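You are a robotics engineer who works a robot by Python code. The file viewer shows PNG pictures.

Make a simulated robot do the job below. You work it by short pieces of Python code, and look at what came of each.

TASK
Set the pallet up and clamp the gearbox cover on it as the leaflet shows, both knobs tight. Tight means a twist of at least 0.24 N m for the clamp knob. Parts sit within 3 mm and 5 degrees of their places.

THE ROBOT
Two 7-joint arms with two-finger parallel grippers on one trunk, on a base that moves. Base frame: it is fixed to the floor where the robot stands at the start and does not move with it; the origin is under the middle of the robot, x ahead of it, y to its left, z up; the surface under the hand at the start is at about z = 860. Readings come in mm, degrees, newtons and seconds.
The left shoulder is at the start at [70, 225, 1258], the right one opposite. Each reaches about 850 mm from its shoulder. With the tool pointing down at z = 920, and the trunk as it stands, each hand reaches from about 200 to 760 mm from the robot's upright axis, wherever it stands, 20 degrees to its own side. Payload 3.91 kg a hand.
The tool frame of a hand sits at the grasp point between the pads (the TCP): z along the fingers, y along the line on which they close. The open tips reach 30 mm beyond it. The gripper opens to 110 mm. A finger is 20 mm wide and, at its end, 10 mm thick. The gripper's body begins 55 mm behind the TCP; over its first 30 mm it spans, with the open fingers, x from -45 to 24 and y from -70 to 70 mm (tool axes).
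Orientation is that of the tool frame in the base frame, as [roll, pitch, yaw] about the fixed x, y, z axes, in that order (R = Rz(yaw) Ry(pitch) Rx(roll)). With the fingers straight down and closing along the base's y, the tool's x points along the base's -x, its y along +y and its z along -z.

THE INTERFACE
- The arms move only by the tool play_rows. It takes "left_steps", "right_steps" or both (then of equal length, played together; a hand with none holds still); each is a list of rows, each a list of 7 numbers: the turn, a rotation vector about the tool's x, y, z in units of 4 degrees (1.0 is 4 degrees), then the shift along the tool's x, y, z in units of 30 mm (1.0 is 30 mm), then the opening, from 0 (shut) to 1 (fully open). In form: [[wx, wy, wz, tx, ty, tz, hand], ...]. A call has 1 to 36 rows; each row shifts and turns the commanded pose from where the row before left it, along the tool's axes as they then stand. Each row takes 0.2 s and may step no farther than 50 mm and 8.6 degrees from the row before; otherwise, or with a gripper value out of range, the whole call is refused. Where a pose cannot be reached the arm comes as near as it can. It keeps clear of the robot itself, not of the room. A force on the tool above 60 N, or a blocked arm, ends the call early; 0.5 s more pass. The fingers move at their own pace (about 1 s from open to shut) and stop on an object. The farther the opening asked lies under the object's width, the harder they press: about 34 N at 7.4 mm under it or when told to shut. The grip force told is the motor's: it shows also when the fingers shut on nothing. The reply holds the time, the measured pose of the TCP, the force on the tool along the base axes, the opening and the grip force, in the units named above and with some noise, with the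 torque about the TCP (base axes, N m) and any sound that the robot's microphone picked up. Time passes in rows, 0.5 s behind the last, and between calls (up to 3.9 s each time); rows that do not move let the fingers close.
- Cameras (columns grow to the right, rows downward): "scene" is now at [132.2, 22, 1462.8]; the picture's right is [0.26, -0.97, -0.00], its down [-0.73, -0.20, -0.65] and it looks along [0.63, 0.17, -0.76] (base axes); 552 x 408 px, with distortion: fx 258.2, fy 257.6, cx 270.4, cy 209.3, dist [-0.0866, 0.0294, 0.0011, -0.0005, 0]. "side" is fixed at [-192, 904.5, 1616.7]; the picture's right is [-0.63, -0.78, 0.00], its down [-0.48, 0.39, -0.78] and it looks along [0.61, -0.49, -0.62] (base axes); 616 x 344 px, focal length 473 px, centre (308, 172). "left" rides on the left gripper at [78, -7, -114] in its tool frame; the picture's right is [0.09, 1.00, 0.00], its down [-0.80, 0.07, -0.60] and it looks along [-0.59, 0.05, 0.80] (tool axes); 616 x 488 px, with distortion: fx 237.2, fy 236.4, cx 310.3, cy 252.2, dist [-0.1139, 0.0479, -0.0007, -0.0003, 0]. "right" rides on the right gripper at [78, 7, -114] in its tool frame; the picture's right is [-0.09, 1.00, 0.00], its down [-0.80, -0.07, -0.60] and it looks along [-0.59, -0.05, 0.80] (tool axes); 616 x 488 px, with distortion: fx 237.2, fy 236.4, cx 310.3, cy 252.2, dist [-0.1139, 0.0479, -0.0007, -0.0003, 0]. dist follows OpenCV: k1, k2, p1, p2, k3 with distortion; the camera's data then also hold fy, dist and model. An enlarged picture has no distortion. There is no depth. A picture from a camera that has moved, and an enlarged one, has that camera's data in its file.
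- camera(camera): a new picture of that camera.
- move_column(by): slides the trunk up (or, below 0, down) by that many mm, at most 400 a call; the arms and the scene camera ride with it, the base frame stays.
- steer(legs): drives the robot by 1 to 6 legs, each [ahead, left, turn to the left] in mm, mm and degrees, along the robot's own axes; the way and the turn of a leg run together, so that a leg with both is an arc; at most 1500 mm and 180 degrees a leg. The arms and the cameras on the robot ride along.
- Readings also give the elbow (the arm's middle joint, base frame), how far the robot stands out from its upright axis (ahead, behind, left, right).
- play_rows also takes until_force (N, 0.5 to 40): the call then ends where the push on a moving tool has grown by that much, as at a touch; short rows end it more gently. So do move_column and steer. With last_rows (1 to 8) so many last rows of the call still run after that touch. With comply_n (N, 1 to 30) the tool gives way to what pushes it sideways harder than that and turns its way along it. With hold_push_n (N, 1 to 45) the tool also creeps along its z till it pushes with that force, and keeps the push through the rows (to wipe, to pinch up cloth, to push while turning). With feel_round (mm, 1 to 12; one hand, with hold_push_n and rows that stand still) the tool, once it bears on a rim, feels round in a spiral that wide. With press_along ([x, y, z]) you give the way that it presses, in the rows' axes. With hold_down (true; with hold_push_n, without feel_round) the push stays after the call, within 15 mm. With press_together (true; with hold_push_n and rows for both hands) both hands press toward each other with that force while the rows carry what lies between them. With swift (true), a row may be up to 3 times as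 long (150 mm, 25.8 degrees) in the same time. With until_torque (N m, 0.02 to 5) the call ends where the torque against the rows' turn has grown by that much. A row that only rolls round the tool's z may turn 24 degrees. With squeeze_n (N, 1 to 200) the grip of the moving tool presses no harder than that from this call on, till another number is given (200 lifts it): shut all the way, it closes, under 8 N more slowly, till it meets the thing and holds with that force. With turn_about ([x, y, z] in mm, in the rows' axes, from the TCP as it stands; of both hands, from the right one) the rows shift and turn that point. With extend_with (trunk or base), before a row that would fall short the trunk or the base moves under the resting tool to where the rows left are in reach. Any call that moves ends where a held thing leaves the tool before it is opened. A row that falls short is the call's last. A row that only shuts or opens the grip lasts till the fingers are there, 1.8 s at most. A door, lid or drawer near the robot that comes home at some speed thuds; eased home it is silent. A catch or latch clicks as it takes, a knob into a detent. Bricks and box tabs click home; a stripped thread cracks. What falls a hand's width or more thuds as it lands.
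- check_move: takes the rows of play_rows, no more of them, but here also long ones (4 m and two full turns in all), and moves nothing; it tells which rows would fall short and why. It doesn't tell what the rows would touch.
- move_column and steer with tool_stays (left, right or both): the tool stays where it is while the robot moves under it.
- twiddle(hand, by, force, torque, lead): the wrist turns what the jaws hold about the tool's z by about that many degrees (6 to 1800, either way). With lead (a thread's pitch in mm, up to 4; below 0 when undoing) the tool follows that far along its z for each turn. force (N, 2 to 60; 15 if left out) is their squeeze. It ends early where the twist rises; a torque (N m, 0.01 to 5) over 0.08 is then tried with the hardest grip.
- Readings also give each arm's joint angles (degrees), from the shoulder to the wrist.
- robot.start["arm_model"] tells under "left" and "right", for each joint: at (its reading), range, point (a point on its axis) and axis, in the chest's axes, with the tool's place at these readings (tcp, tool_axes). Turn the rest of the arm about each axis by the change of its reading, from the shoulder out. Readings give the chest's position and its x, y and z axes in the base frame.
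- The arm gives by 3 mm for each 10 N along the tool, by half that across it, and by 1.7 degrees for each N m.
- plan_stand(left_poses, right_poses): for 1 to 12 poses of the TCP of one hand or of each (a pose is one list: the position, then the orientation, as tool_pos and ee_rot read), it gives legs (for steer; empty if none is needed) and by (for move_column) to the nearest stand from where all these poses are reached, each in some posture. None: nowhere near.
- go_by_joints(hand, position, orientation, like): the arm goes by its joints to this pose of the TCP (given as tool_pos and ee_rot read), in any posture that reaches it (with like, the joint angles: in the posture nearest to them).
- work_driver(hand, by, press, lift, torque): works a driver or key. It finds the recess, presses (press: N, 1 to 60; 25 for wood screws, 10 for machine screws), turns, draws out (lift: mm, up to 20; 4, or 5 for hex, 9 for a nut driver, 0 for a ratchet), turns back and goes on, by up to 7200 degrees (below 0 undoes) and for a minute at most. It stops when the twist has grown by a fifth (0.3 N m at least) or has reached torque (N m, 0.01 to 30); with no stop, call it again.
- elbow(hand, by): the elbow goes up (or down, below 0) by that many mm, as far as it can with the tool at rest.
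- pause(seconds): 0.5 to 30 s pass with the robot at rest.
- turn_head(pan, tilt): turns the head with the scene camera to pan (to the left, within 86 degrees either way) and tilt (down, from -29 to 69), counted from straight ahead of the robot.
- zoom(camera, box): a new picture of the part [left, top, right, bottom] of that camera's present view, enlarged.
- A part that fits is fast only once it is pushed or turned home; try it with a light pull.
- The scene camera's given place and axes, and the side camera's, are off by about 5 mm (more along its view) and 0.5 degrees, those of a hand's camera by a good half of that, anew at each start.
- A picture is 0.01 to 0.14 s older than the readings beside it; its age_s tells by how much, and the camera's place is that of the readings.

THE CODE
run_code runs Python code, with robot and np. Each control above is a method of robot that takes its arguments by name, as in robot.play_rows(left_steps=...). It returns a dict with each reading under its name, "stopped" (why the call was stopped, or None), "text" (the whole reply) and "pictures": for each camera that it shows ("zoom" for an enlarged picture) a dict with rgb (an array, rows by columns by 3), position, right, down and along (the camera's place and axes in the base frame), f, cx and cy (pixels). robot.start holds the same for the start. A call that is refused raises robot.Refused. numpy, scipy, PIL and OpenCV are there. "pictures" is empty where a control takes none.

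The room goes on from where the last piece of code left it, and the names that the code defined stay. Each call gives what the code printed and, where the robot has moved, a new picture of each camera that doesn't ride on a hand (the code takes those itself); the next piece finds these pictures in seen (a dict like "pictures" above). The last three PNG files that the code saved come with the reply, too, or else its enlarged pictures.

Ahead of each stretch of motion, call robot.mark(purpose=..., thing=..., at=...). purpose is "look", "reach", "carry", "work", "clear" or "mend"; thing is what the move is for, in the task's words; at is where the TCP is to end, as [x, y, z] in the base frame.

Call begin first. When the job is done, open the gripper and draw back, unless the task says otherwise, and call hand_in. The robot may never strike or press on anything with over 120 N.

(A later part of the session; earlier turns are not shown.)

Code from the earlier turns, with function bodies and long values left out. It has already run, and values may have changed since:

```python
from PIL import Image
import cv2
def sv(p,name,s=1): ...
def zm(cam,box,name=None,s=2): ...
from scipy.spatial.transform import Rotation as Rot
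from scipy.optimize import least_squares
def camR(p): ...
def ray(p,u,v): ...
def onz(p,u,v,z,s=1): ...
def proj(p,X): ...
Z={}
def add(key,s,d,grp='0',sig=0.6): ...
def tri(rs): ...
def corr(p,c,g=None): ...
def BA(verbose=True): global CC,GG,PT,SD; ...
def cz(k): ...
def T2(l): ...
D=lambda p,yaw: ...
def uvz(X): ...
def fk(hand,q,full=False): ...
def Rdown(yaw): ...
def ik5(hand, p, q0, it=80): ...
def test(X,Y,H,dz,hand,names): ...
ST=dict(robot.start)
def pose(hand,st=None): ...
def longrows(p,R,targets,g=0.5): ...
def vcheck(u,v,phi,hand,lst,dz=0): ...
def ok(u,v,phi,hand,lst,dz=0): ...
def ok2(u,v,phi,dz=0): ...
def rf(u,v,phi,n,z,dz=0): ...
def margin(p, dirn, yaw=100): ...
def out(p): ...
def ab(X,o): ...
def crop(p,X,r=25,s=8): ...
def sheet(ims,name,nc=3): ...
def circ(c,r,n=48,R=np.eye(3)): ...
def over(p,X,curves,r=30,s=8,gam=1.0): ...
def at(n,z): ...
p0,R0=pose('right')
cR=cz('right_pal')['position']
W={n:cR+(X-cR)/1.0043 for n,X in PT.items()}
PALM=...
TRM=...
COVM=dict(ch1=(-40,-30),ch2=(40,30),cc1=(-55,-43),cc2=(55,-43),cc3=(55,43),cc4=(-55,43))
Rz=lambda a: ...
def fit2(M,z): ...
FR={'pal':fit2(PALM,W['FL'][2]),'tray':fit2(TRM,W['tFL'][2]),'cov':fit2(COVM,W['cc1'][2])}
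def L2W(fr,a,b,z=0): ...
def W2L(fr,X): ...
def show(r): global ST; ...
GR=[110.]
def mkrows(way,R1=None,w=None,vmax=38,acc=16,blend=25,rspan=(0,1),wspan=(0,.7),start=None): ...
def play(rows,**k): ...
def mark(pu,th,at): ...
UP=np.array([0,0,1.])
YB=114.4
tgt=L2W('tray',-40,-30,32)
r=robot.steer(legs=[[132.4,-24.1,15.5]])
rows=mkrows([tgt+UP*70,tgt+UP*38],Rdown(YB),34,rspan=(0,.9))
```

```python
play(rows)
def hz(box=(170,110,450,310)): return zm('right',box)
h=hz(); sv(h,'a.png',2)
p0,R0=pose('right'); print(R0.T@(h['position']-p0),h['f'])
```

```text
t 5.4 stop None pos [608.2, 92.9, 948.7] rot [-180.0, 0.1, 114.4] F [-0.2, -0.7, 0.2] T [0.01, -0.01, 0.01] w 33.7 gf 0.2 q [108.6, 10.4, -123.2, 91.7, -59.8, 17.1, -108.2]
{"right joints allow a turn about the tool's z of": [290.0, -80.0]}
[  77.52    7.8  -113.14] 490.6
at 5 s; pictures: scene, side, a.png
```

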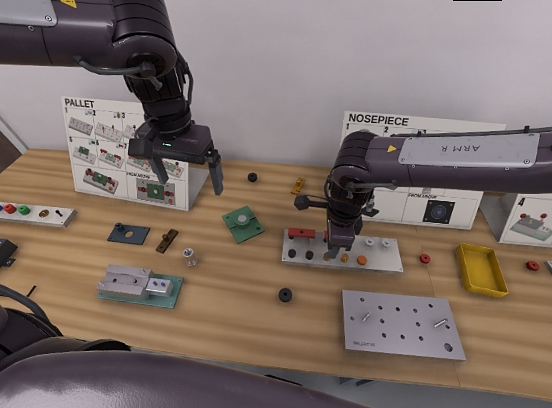

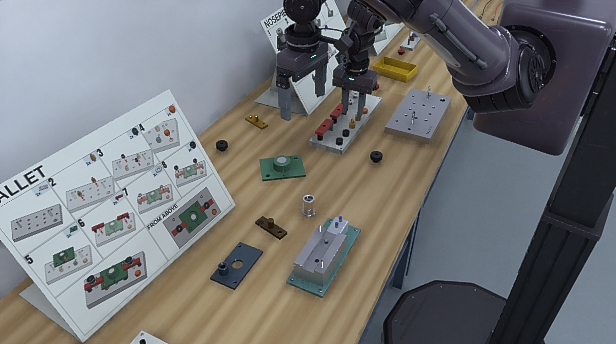

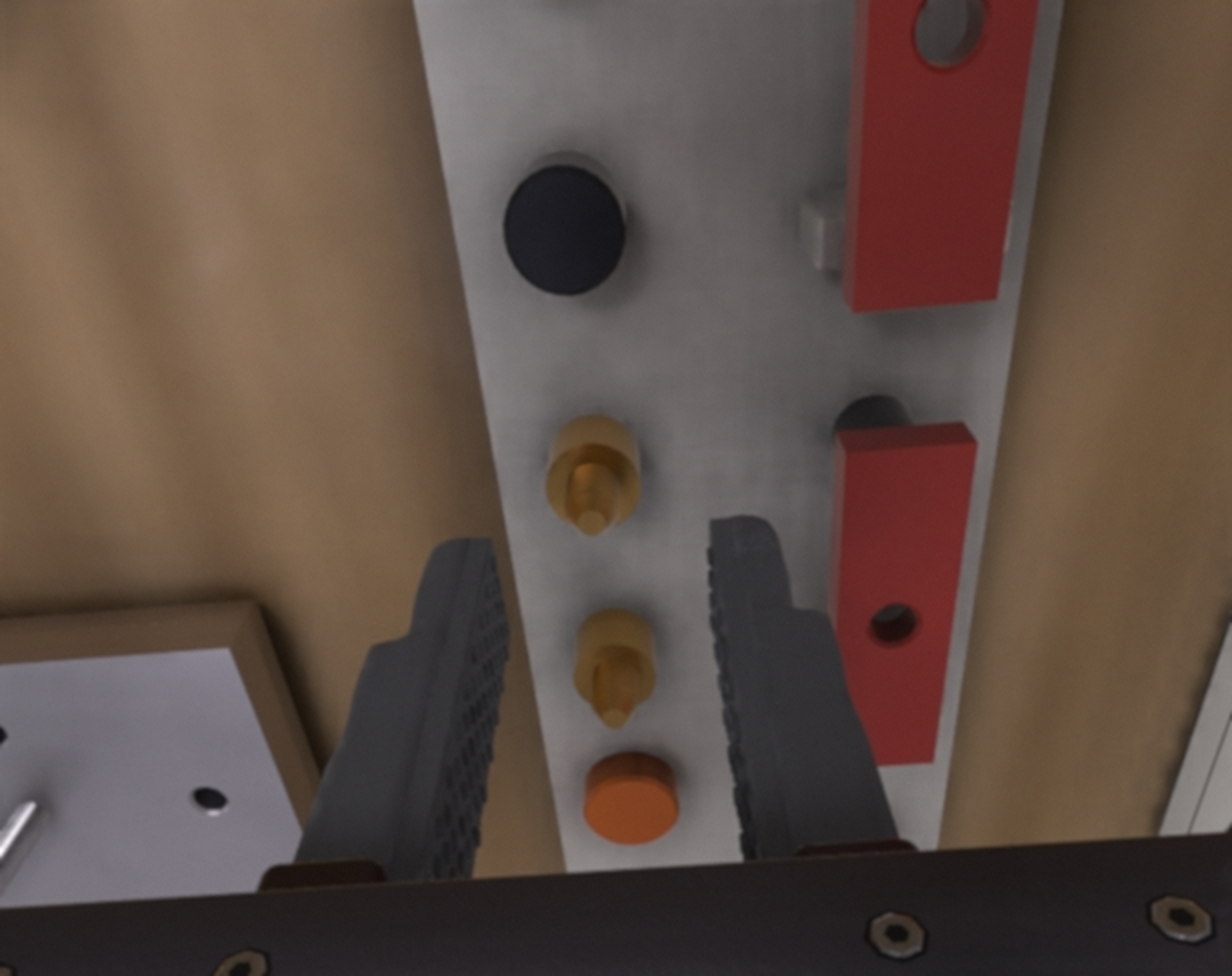

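```python
from scipy.ndimage import map_coordinates,gaussian_filter
RCF=camR({'right':[-0.0872,0.9962,0],'down':[-0.8008,-0.0701,-0.5948],'along':[-0.5925,-0.0518,0.8039]})
def crayF(p,u,v,s=2):
    u,v=(u+.5)/s-.5,(v+.5)/s-.5; d=RCF@np.array([(u-p['cx'])/p['f'],(v-p['cy'])/p['f'],1]); return d/d[2]
a=[crayF(Z['right_fing'],*x) for x in[(211,355),(243,451),(910,296),(897,398)]]; b=[crayF(h,*x) for x in[(490,540),(710,521)]]
print(np.array(a)*143.7,np.array(b)*143.7)
def seg(a,b,step=3):
    a,b=np.array(a,float),np.array(b,float); n=max(3,int(np.linalg.norm(b-a)/step)); return a+(b-a)*np.linspace(.04,.96,n)[:,None]
def rect(fr,a0,a1,b0,b1,z,step=3):
    c=[L2W(fr,a0,b0,z),L2W(fr,a1,b0,z),L2W(fr,a1,b1,z),L2W(fr,a0,b1,z)]; return [seg(c[i],c[(i+1)%4],step) for i in range(4)]
def setcam(p,pos,R): q=dict(p); q['position']=np.array(pos); q['right'],q['down'],q['along']=R.T; return q
CAMF=np.array([83.0,8.9,-109.5])
def handmask(p,w,extra=()):
    q=setcam(p,CAMF,RCF); m=np.zeros(p['rgb'].shape[:2],np.uint8)
    boxes=[((-13,13),(s*(w/2-2),s*(w/2+13)),(0,32)) for s in(1,-1)]+[((-15,15),(s*(w/2-2),s*(w/2+20)),(-60,10)) for s in(1,-1)]+[((-40,29),(-90,90),(-90,-50))]+list(extra)
    for X,Y,Zz in boxes:
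        P=np.array([[x,y,z] for x in X for y in Y for z in Zz]); cv2.fillConvexPoly(m,cv2.convexHull(proj(q,P).astype(np.int32)),1)
    return m
def edges(p,q,curves,rad,mask=None,thr=1.5):
    if '_g' not in p: p['_g']=[gaussian_filter(p['rgb'][...,c].astype(float),0.8) for c in range(3)]
    X=[];N=[];Uv=[];I=[]; Hh,Ww=p['rgb'].shape[:2]; ts=np.arange(-rad-1,rad+1.01,.25)
    for ci,c in enumerate(curves):
        if (((c-q['position'])@q['along'])<20).any(): c=c[((c-q['position'])@q['along'])>=20]
        if len(c)<3: continue
        uv=proj(q,c); t=np.gradient(uv,axis=0); t/=np.linalg.norm(t,axis=1)[:,None]; n=np.stack([-t[:,1],t[:,0]],1)
        k=(uv[:,0]>rad+3)&(uv[:,0]<Ww-rad-4)&(uv[:,1]>rad+3)&(uv[:,1]<Hh-rad-4)
        if mask is not None: k&=mask[np.clip(uv[:,1],0,Hh-1).astype(int),np.clip(uv[:,0],0,Ww-1).astype(int)]==0
        if not k.any(): continue
        c,uv,n,t=c[k],uv[k],n[k],t[k]; G=0
        for g in p['_g']:
            v=0
            for o in(-1,0,1):
                S=uv[:,None]+ts[None,:,None]*n[:,None]+o*t[:,None]; v=v+map_coordinates(g,[S[...,1],S[...,0]],order=1)/3
            G=G+(v[:,8:]-v[:,:-8])**2
        G=np.sqrt(G/3)/2; j=(G*np.exp(-.5*(ts[4:-4]/(rad*.9))**2*.5)).argmax(1)
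        for _ in range(6):
            ar=np.arange(len(j)); jl=np.clip(j-1,0,None); jr=np.clip(j+1,None,G.shape[1]-1)
            j=np.where(G[ar,jl]>G[ar,j],jl,np.where(G[ar,jr]>G[ar,j],jr,j))
        k=(G[np.arange(len(j)),j]>thr)&(j>0)&(j<G.shape[1]-1)
        X.append(c[k]);N.append(n[k]);Uv.append((uv+ts[4:-4][j][:,None]*n)[k]);I.append(np.full(k.sum(),ci))
    if not X: return np.zeros((0,3)),np.zeros((0,2)),np.zeros((0,2)),np.zeros(0)
    return np.concatenate(X),np.concatenate(N),np.concatenate(Uv),np.concatenate(I)
def track(ps,curves,pos,R,masks=None,rads=(12,7,4,2.5,2),srot=0.15,verbose=True):
    R0=R.copy(); x=np.concatenate([pos,np.zeros(3)]); masks=masks or [None]*len(ps)
    mk=lambda p,x:setcam(p,x[:3],R0@Rot.from_rotvec(x[3:],degrees=True).as_matrix())
    for rad in rads:
        E=[edges(p,mk(p,x),curves,rad,m) for p,m in zip(ps,masks)]
        def f(x): return np.concatenate([((proj(mk(p,x),e[0])-e[2])*e[1]).sum(1) for p,e in zip(ps,E)]+[np.tile(x[3:]/srot*.1,60),(x[:3]-pos)/10])
        s=least_squares(f,x,loss='cauchy',f_scale=max(.4,rad/6)); x=s.x
    if verbose: print('track n',len(s.fun)-183,'med',np.median(np.abs(s.fun[:-183])).round(2),'dpos',x[:3]-pos,'drot',x[3:])
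    return x[:3],R0@Rot.from_rotvec(x[3:],degrees=True).as_matrix()
def draw(q,curves,s=2,gam=.8,curves2=()):
    im=np.array(Image.fromarray(q['rgb']).resize((int(q['rgb'].shape[1]*s),int(q['rgb'].shape[0]*s)),Image.LANCZOS)); im=(255*(im/255.)**gam).astype(np.uint8)
    for cs,col in((curves,(0,255,255)),(curves2,(255,0,255))):
      for c in cs:
        c=np.asarray(c); c=c[((c-q['position'])@q['along'])>20]
        for u in (proj(q,c)+.5)*s-.5:
            if abs(u).max()<5000: cv2.circle(im,(int(u[0]*16),int(u[1]*16)),20,col,-1,cv2.LINE_AA,4)
    return Image.fromarray(im)
INTRAY={'R1','R2','P1','P2','PL','C1','C2','W1','W2'}
def partcurves(k,c):
    if k[0]=='R': return [circ(c+UP*13.7,8.9,32)]
    if k=='PL': return [circ(c+UP*9.6,11.9,32)]
    if k[0]=='P': return [circ(c+UP*14,9,32)]
    if k[0]=='W': return [circ(c+UP*12.7,11.9,32)]
    return []
HOLES=['BLL','BL','BM','BR','BRR','ML','MR','FL','FM','FR','HL','HR']
def traycurves(): 
    return rect('tray',-155,155,-50,50,0)+[c for k in INTRAY for c in partcurves(k,L2W('tray',*TRM[k]))]
def palcurves(): return rect('pal',-125,125,-65,65,0)
hw=hz((60,0,520,320)); h0=h; 
cv_=traycurves()+palcurves()
pos,R=track([hw,h],cv_,h['position']+R0@(CAMF-[78,7,-114])*.7,camR(h),[handmask(x,34) for x in(hw,h)])
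draw(setcam(hw,pos,R),cv_+[circ(L2W('pal',*PALM[k]),5,24) for k in HOLES]).save('a.png'); draw(setcam(h,pos,R),cv_).save('b.png')
RF=R@RCF.T; print('finger TCP',pos-RF@CAMF,Rot.from_matrix(RF).as_euler('xyz',degrees=True),'reading',p0, W2L('tray',pos-RF@CAMF), 'cam off',R0.T@(pos-h['position']))
```

```text
[[-76.26 -66.17 143.7 ]
 [-95.66 -66.38 143.7 ]
 [-75.48  47.36 143.7 ]
 [-94.57  47.34 143.7 ]] [[-76.19 -27.71 143.7 ]
 [-75.86   8.61 143.7 ]]
track n 487 med 0.25 dpos [4.24 3.09 1.31] drot [-0.13 -0.13 -0.06]
finger TCP [613.18  93.89 950.72] [-179.83    0.23  114.33] reading [608.2  92.9 948.7] [-38.14 -26.9   74.56] cam off [4.56 6.46 1.84]
at 5 s; pictures: a.png, b.png
```

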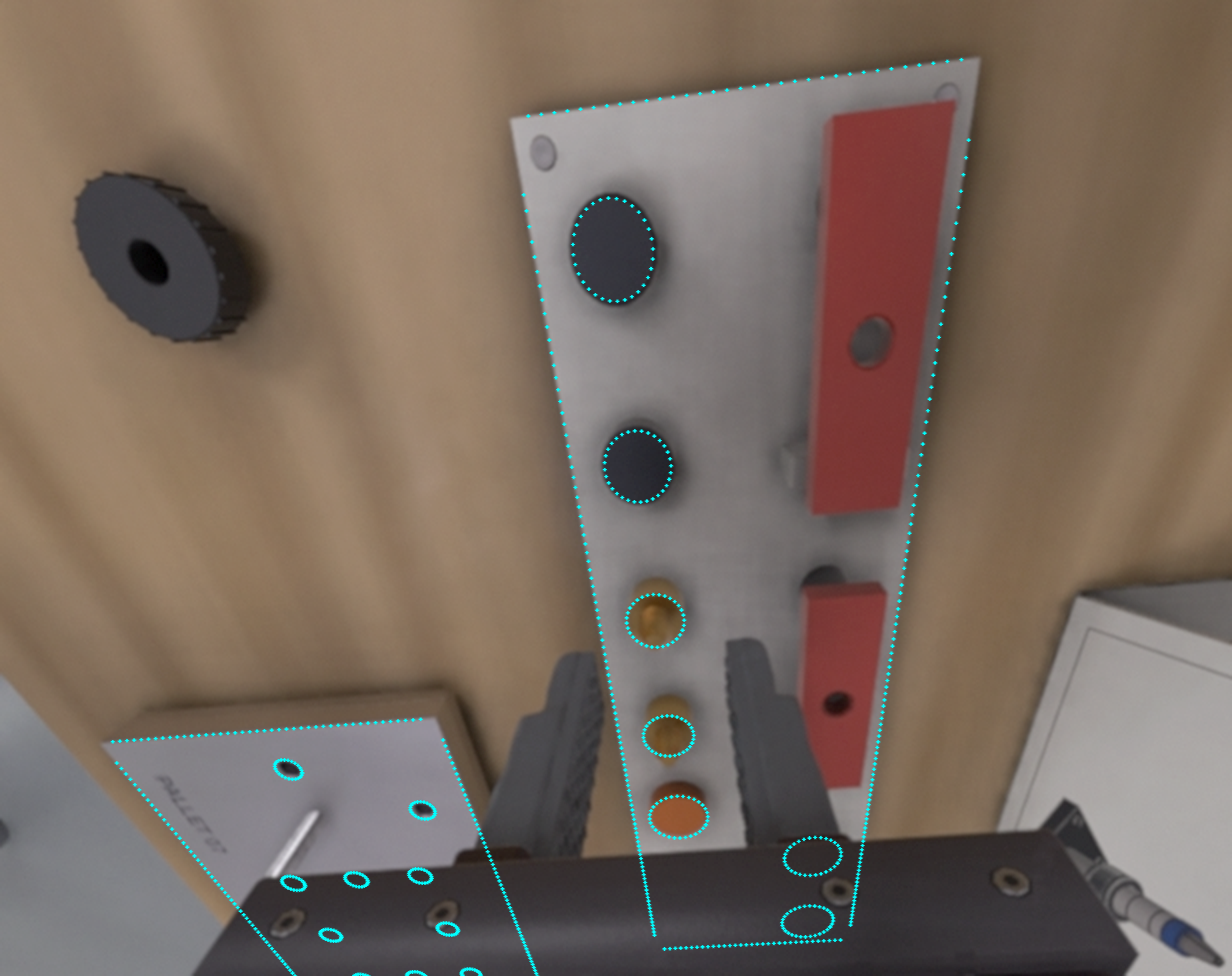

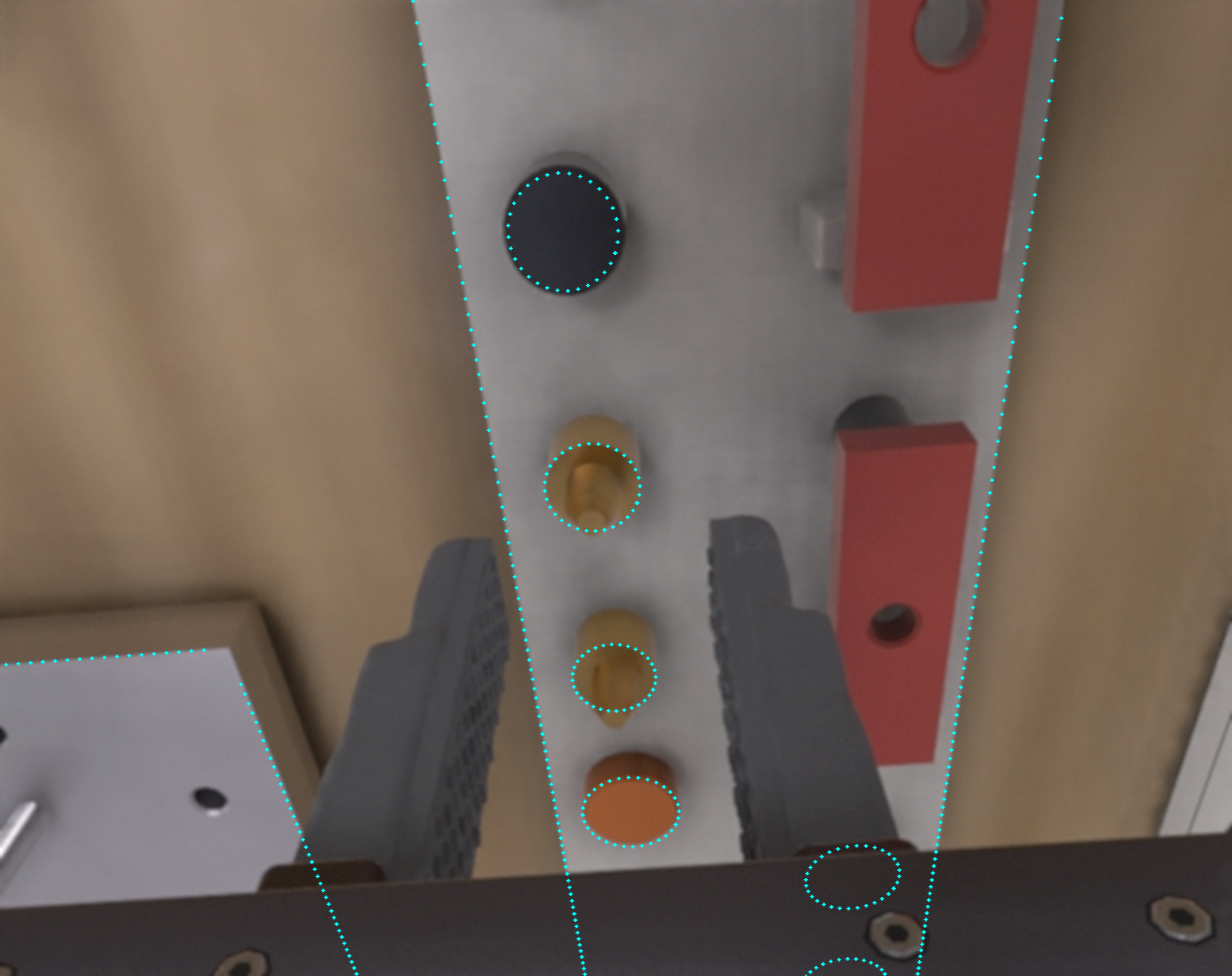

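```python
CAMF=np.array([84.7,9.4,-112.4])
def partcurves(k,c):
    if k[0]=='R': return [circ(c+UP*13.5,9.6,32)]
    if k=='PL': return [circ(c+UP*9.3,11.8,32)]
    if k[0]=='P': return [circ(c+UP*13.8,8.8,32)]
    if k[0]=='W': return [circ(c+UP*12.7,11.9,32)]
    return []
q=cz('side_pal'); sp=cR+(q['position']-cR)/1.0043; SIDE=(sp,camR(q))
def zat(cam,X,half=45,base=None):
    b=base or robot.camera(camera=cam)['pictures'][cam]
    c=(np.asarray(X)-b['position'])@camR(b); x=c[:2]/c[2]
    if 'dist' in b: r2=x@x; x=x*(1+b['dist'][0]*r2+b['dist'][1]*r2*r2)
    u,v=x*b['f']+[b['cx'],b['cy']]; Hh,Ww=b['rgb'].shape[:2]; hv=half*Hh/Ww
    u=np.clip(u,half,Ww-half); v=np.clip(v,hv,Hh-hv)
    p=zm(cam,[u-half,v-hv,u+half,v+hv])
    return setcam(p,*SIDE) if cam=='side' else (corr(p,CC['scene']) if cam=='scene' else p)
def fingcurves(T,RF,w):
    out=[]
    for s in(1,-1):
        for y in(s*(w/2+1.1),s*(w/2+10)):
            out+=[seg([-9.6,y,30],[9.6,y,30],2),seg([-9.6,y,30],[-9.6,y,10],2),seg([9.6,y,30],[9.6,y,10],2)]
    return [T+c@RF.T for c in out]
T=pos-RF@CAMF
ps=zat('side',T-UP*40,50); draw(ps,traycurves()+palcurves(),2.5,curves2=fingcurves(T,RF,33.7)).save('a.png')
pc=zat('scene',T-UP*40,45); pc2=zat('scene',FR['pal'][0],70)
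sp_,sR=track([pc,pc2],traycurves()+palcurves(),pc['position'],camR(pc))
draw(setcam(pc,sp_,sR),traycurves(),2.5,curves2=fingcurves(T,RF,33.7)).save('b.png')
```

```text
track n 534 med 0.25 dpos [ 1.39 -1.3  -1.06] drot [-0.06 -0.05  0.04]
at 5 s; pictures: a.png, b.png
```

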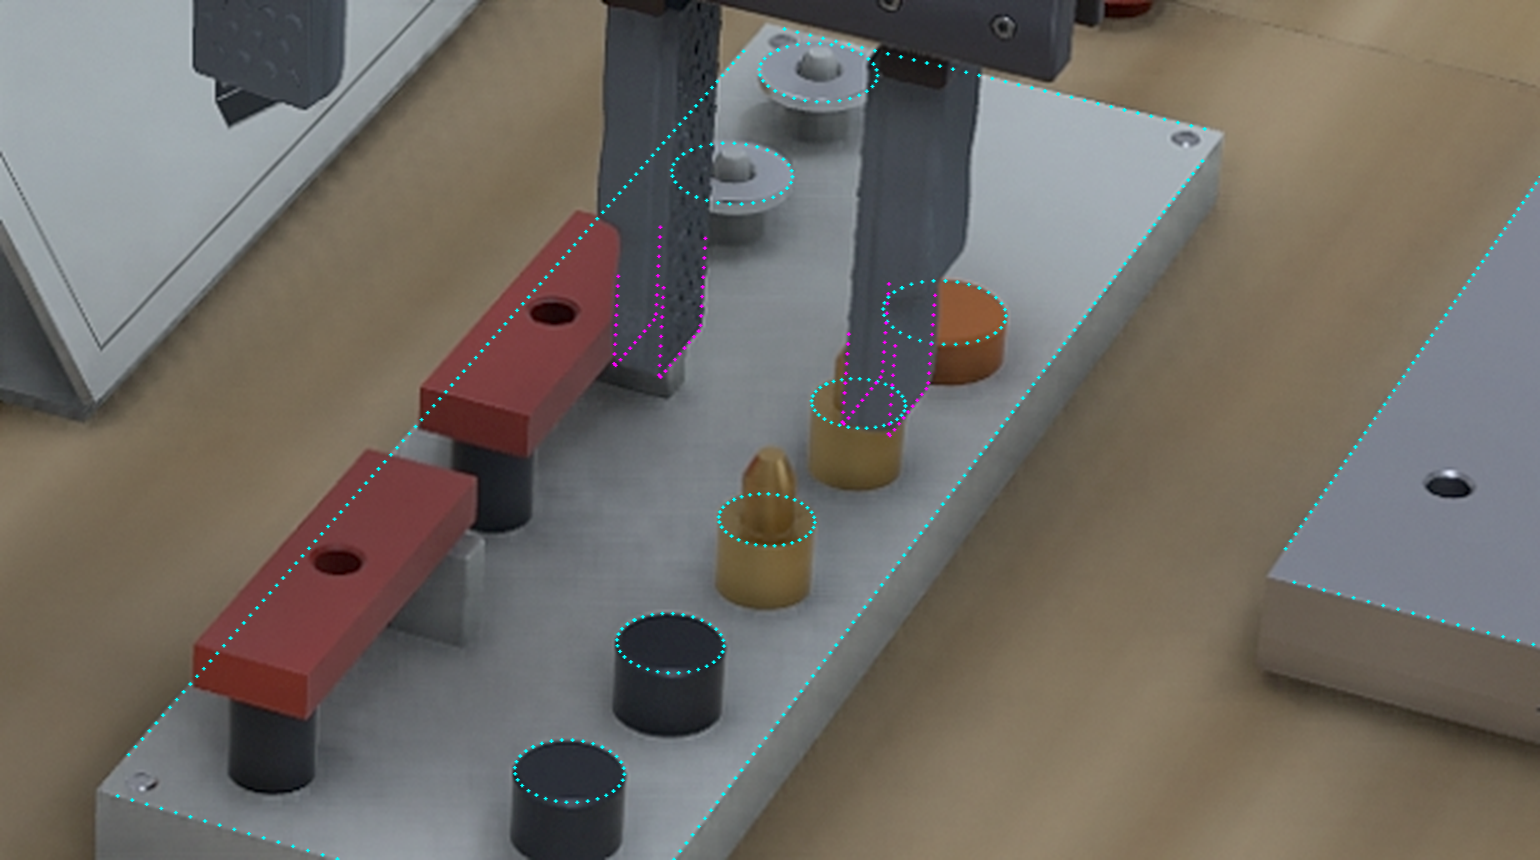

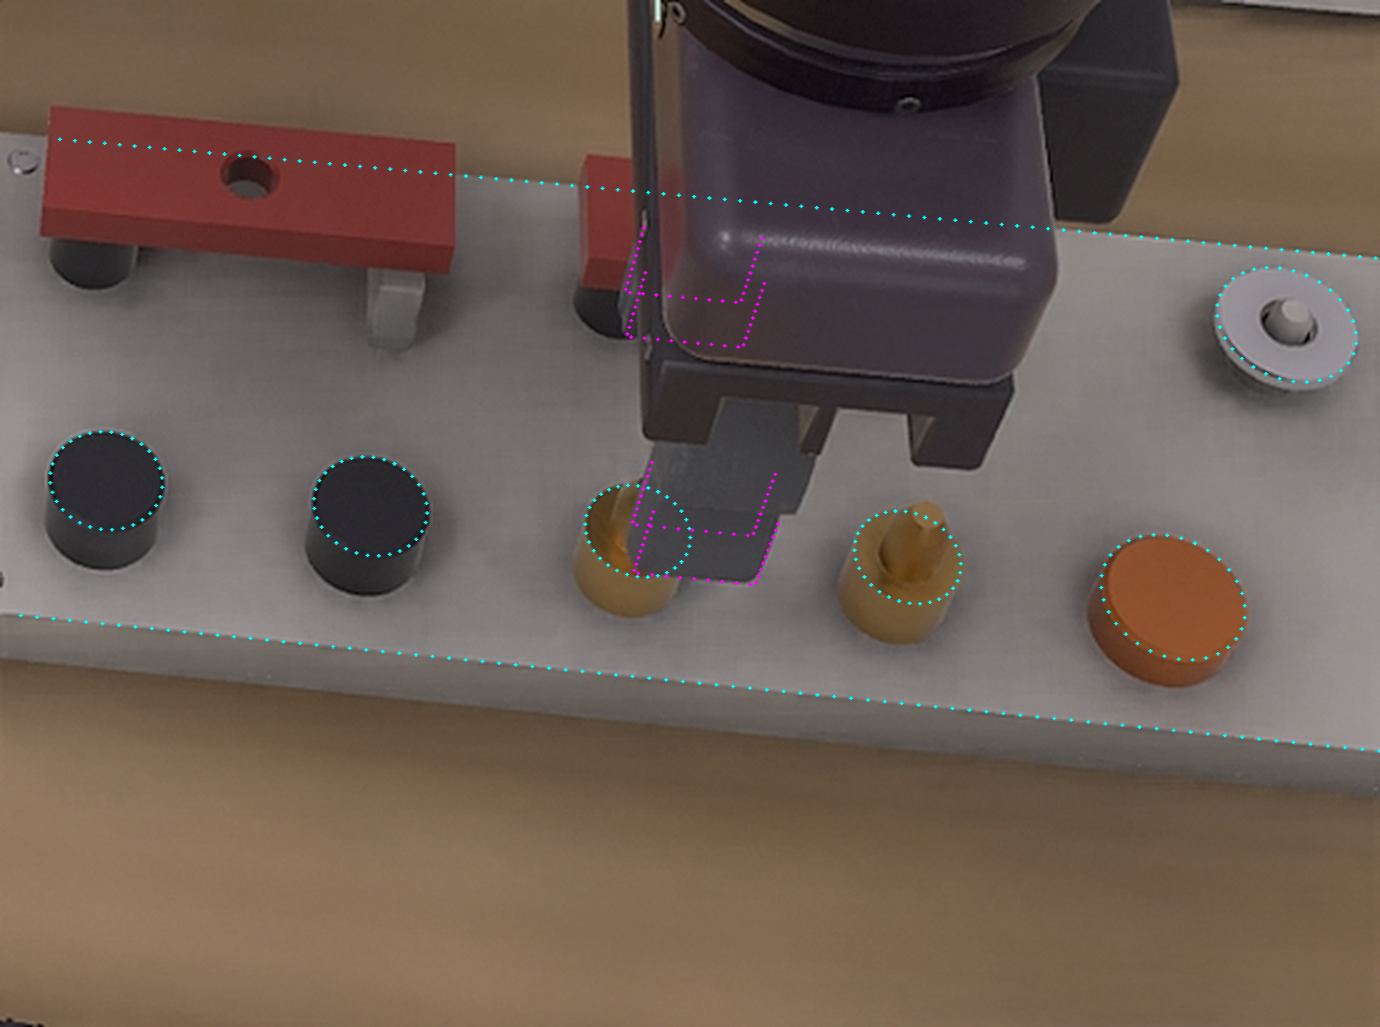

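```python
CAMF=np.array([84.2,9.4,-111.8])
OFF=[np.zeros(3)]; LOG=[]; EXTRA=[]
CUR={}
def locate(held=None,curves=None,pic='a.png',more=(),rads=(10,6,4,2.5,2)):
    global hw,h
    hw=hz((60,0,560,320)); h=hz()
    p0,R0=pose('right'); w=ST['right_width']
    cv_=curves if curves is not None else traycurves()+palcurves()+EXTRA
    pos,R=track([hw,h],cv_,p0+OFF[0]+R0@CAMF,camR(h),[handmask(x,w,[held] if held else ()) for x in(hw,h)],rads=rads)
    RF=R@RCF.T; T=pos-RF@CAMF; OFF[0]=T-p0; CUR.update(T=T,R=RF,cam=(pos,R))
    LOG.append(dict(T=T,R=RF,p0=p0,R0=R0,cpos=h['position'],cR=camR(h),base=ST['robot x, y, heading']))
    print('T',T,'rot',Rot.from_matrix(RF).as_euler('xyz',degrees=True),'off',OFF[0],'tray',W2L('tray',T),'pal',W2L('pal',T))
    if pic: draw(setcam(h,pos,R),cv_,curves2=more).save(pic)
    return T,RF
def go(way,yaw=None,w=None,dy=None,hold=0,R1=None,tail=(),pk={},**k):
    if R1 is None: R1=CUR['R'] if yaw is None else Rdown(yaw)
    rows=mkrows(way,R1 if dy is None else (dy,R1),w,start=(CUR['T'],CUR['R']),**k)
    rows+=[[0,0,0,0,0,0,rows[-1][6]]]*hold+list(tail)
    r=play(rows,**pk); CUR.update(T=np.array(way[-1],float),R=R1); return r
def grip(w,n=1,**k): return play([[0,0,0,0,0,0,w/110]]*n,**k)
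CUR.update(T=pos-RF@CAMF,R=RF); OFF[0]=CUR['T']-pose('right')[0]
tgt=L2W('tray',-40,-30,32.5)
go([tgt+UP*20,tgt],YB,acc=8)
locate();
```

```text
t 6.8 stop None pos [605.6, 93.9, 907.7] rot [179.5, -0.4, 114.4] F [0.1, 0.0, 0.8] T [-0.01, -0.01, 0.02] w 33.7 gf 0.1 q [104.6, 9.0, -126.1, 90.2, -55.6, 13.8, -107.7]
{"right joints allow a turn about the tool's z of": [290.0, -80.0]}
track n 398 med 0.26 dpos [-0.13 -0.2   0.53] drot [-0.06 -0.26 -0.2 ]
T [609.75  93.09 907.98] rot [179.9   -0.42 114.4 ] off [ 4.15 -0.81  0.28] tray [-38.83 -30.34  31.83] pal [-159.06  149.89   25.75]
at 7 s; pictures: scene, side, a.png
```

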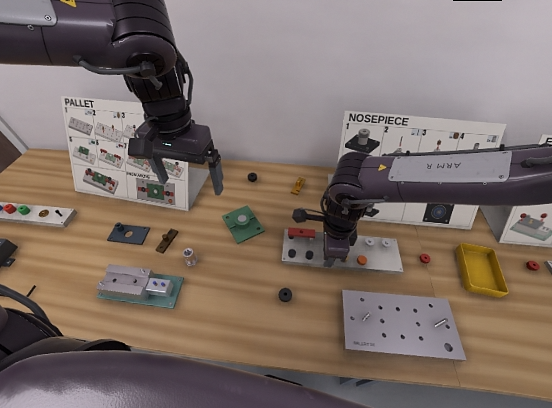

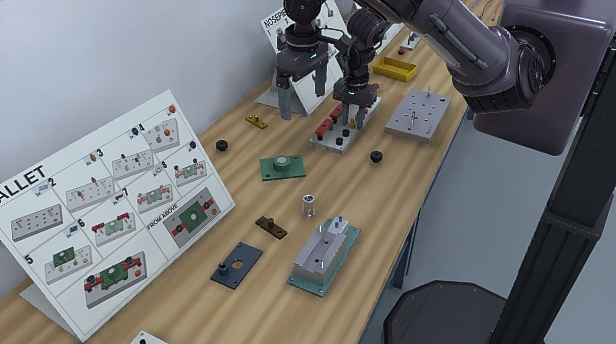

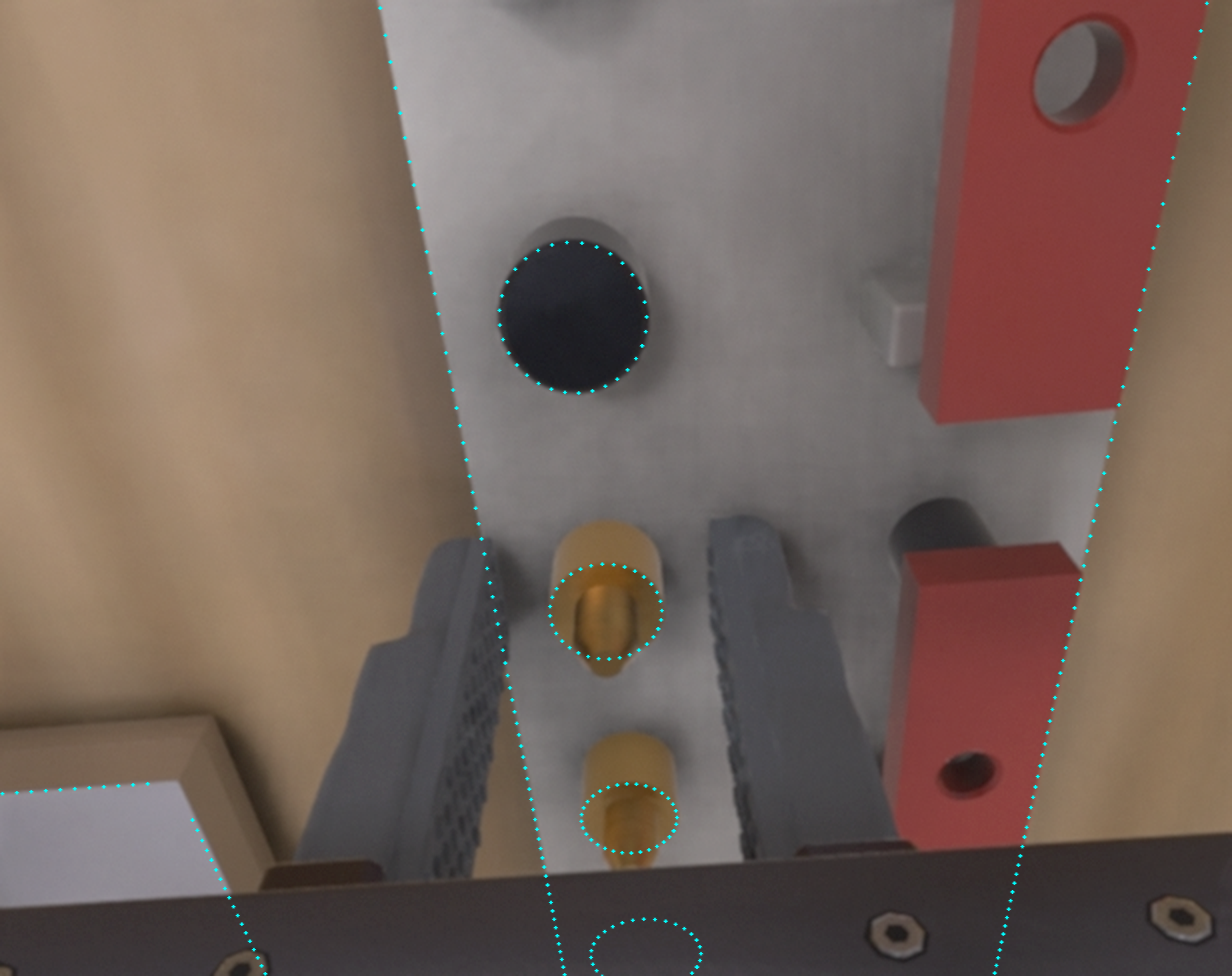

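```python
grip(0)
HB=((-14,14),(-14,14),(0,45))
T,RF=locate(pic=None)
INH=RF.T@(L2W('tray',-40,-30,0)-T); print('pin base in hand',INH); hg=hz((270,235,350,300))
if 13<ST['right_width']<20:
    INTRAY.discard('P1')
    dst=L2W('pal',-40,-30,0)-Rdown(YB)@INH
    mark('carry','first locating pin',dst)
    zc=982
    go([[T[0],T[1],zc],[dst[0],dst[1],zc],dst+UP*18],YB,blend=40,acc=12)
    locate(HB,more=[circ(L2W('pal',*PALM[k]),5,24) for k in HOLES])
    hg2=hz((270,235,350,300)); sheet([Image.fromarray(x['rgb']) for x in(hg,hg2)],'b.png',2)
    sv(zat('side',dst-UP*20,50),'c.png',2.5)
```

```text
t 7.6 stop None pos [606.2, 94.1, 907.5] rot [179.7, -0.3, 114.4] F [0.2, 0.0, 0.1] T [0.0, -0.02, 0.0] w 16.3 gf 34.2 q [104.5, 8.8, -126.1, 90.0, -55.7, 13.9, -107.8]
{'left_mean force': [-0.11, 0.03, 0.02], 'right_mean force': [0.15, 0.41, -0.22], "right joints allow a turn about the tool's z of": [290.0, -80.0]}
track n 349 med 0.26 dpos [-0.28  0.75 -0.59] drot [-0.01 -0.26 -0.16]
T [609.66  93.86 907.23] rot [179.96  -0.3  114.44] off [ 3.46 -0.24 -0.27] tray [-39.57 -30.11  31.08] pal [-159.79  150.12   25.  ]
pin base in hand [ 0.27  0.09 31.08]
t 11.0 stop None pos [491.0, -89.4, 932.0] rot [179.9, 0.1, 114.4] F [0.4, 0.1, 0.7] T [0.03, -0.03, -0.01] w 16.3 gf 34.2 q [108.7, 47.0, -125.5, 134.2, -65.7, -5.7, -106.7]
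{"right joints allow a turn about the tool's z of": [280.0, -70.0]}
track n 244 med 0.25 dpos [-1.01 -1.76 -0.25] drot [-0.07  0.27  0.32]
T [493.74 -91.13 931.36] rot [179.62   0.05 114.28] off [ 2.74 -1.73 -0.64] tray [  80.83 -212.22   55.21] pal [-39.19 -31.85  49.14]
at 11 s; pictures: scene, side, a.png, b.png, c.png
```

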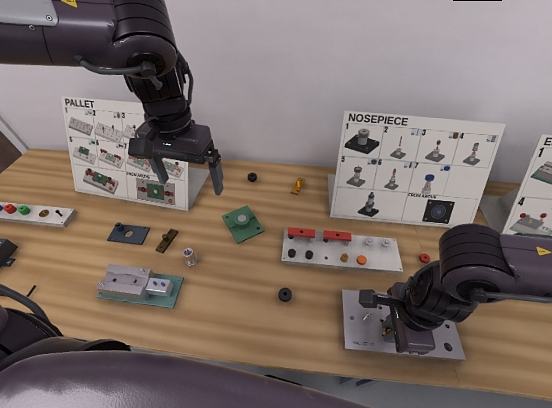

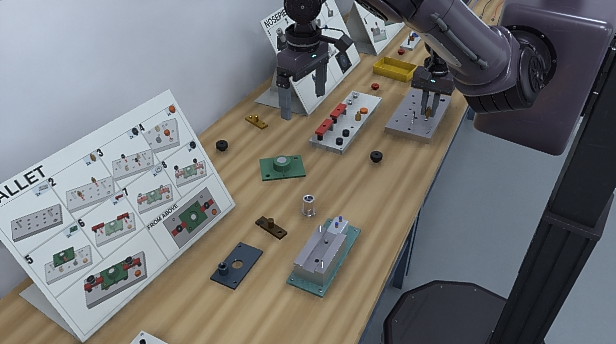

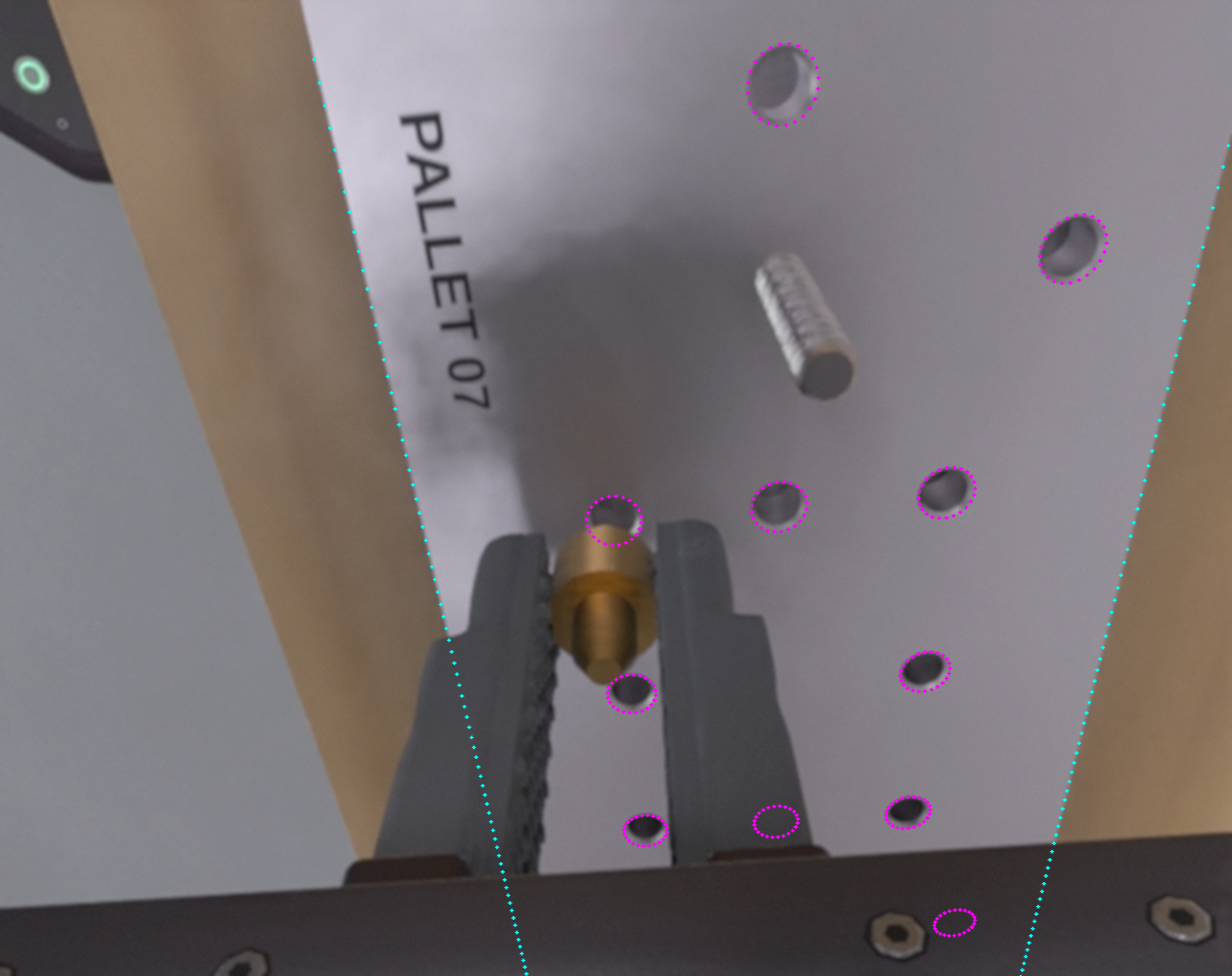

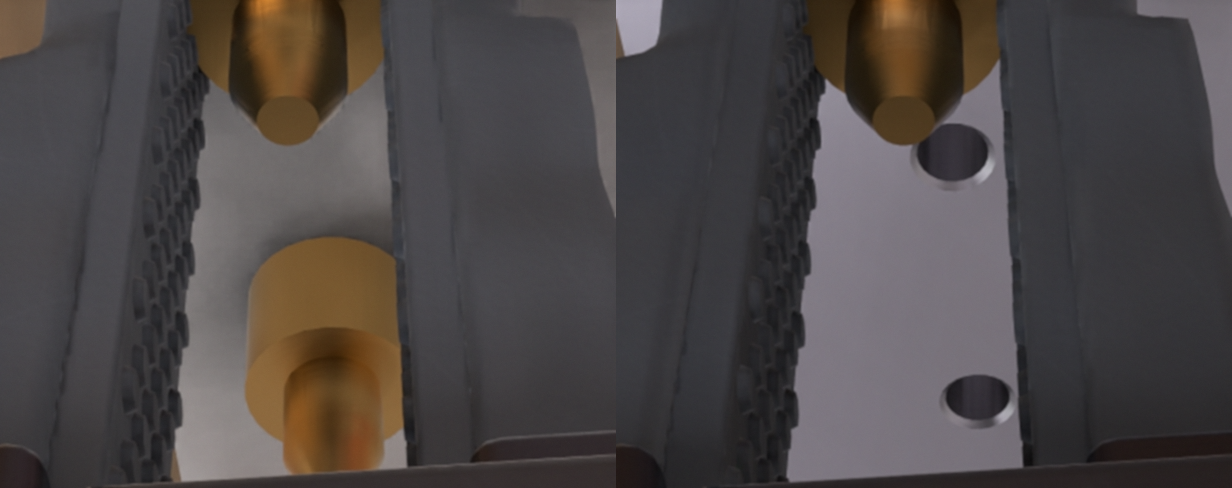

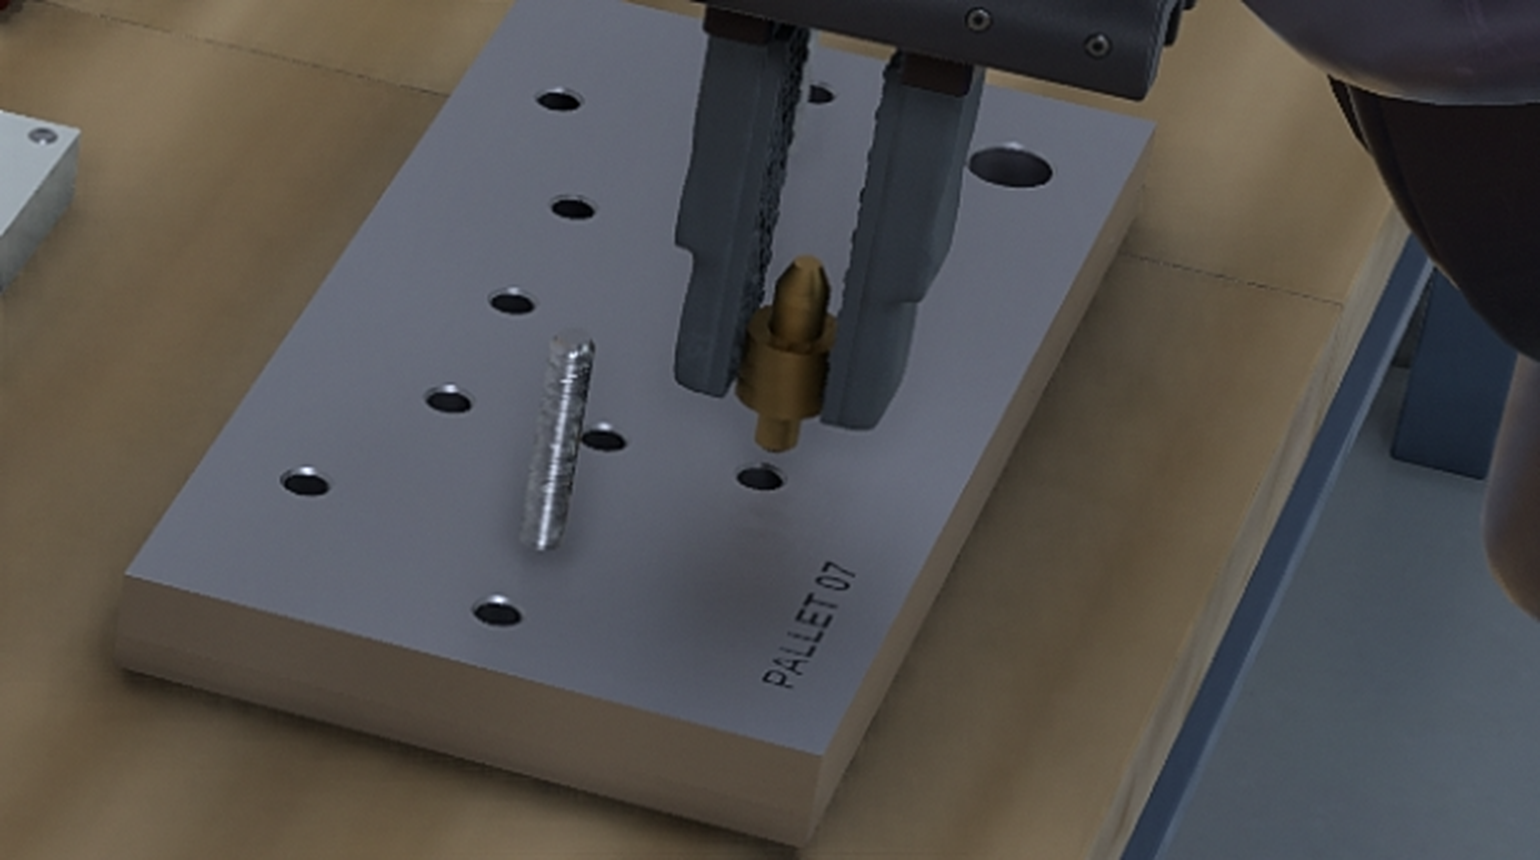

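```python
FREE=set(HOLES)
def palcurves(): return rect('pal',-125,125,-65,65,0)+[circ(L2W('pal',*PALM[k]),5.05,32) for k in FREE]
def fitobj(ps,curves,axes,rads=(10,6,4,3),masks=None,rot=None,scale=None,verbose=True):
    # shift (along axes), optional turn about (centre,axis) and optional radial growth of a set of curves, cameras fixed
    axes=np.array(axes,float); na=len(axes); x=np.zeros(na+2); masks=masks or [None]*len(ps)
    def tf(X,x):
        if rot is not None: X=rot[0]+(X-rot[0])@Rot.from_rotvec(np.array(rot[1])*x[na],degrees=True).as_matrix().T
        if scale is not None: d=X-scale; d[:,2]=0; X=X+d/np.linalg.norm(d,axis=1)[:,None]*x[na+1]
        return X+x[:na]@axes
    for rad in rads:
        x0=x.copy(); E=[edges(p,p,[tf(c,x) for c in curves],rad,m) for p,m in zip(ps,masks)]
        allc=np.concatenate(curves); allt=tf(allc,x); 
        from scipy.spatial import cKDTree
        tr=cKDTree(allt); X0=[allc[tr.query(e[0])[1]] if len(e[0]) else e[0] for e in E]
        f=lambda x:np.concatenate([((proj(p,tf(X,x))-e[2])*e[1]).sum(1) for p,e,X in zip(ps,E,X0)]+[x*.05])
        s=least_squares(f,x,loss='cauchy',f_scale=max(.5,rad/6)); x=s.x
    if verbose: print('fit n',len(s.fun),'med',np.median(np.abs(s.fun)).round(2),x)
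    return x,[tf(c,x) for c in curves]
def inF(p): return setcam(p,CAMF,RCF)
T,RF=locate(HB,pic=None)
hg2=inF(hz((270,190,350,255)))
ZF=np.array([0,0,1.])
def pincurves(b): return [circ(b-ZF*13.8,8.8,64),circ(b-ZF*28,2.4,32)]
x,c=fitobj([hg2],pincurves(INH)[:1],np.eye(3)[:2],scale=INH); x2,c2=fitobj([hg2],pincurves(INH)[1:],np.eye(3)[:2],scale=INH)
draw(hg2,c+c2).save('a.png')
ps=zat('side',T-UP*35,50)
over(ps,T-UP*35,[T+k@RF.T for k in pincurves(INH)+[circ(INH,8.8),circ(INH+ZF*10,3.3)]]+palcurves(),r=60,s=8,gam=.7).save('b.png')
print(W2L('pal',T+RF@INH))
```

```text
track n 441 med 0.25 dpos [-0.39 -0.42  0.09] drot [0.   0.32 0.3 ]
T [493.73 -91.11 931.22] rot [179.58  -0.02 114.33] off [ 2.73 -1.71 -0.78] tray [  80.8  -212.22   55.07] pal [-39.21 -31.85  49.  ]
fit n 53 med 0.24 [-0.05  0.05  0.    0.18]
fit n 28 med 0.15 [0.13 0.11 0.   0.11]
[-39.49 -31.53  17.92]
at 11 s; pictures: a.png, b.png
```

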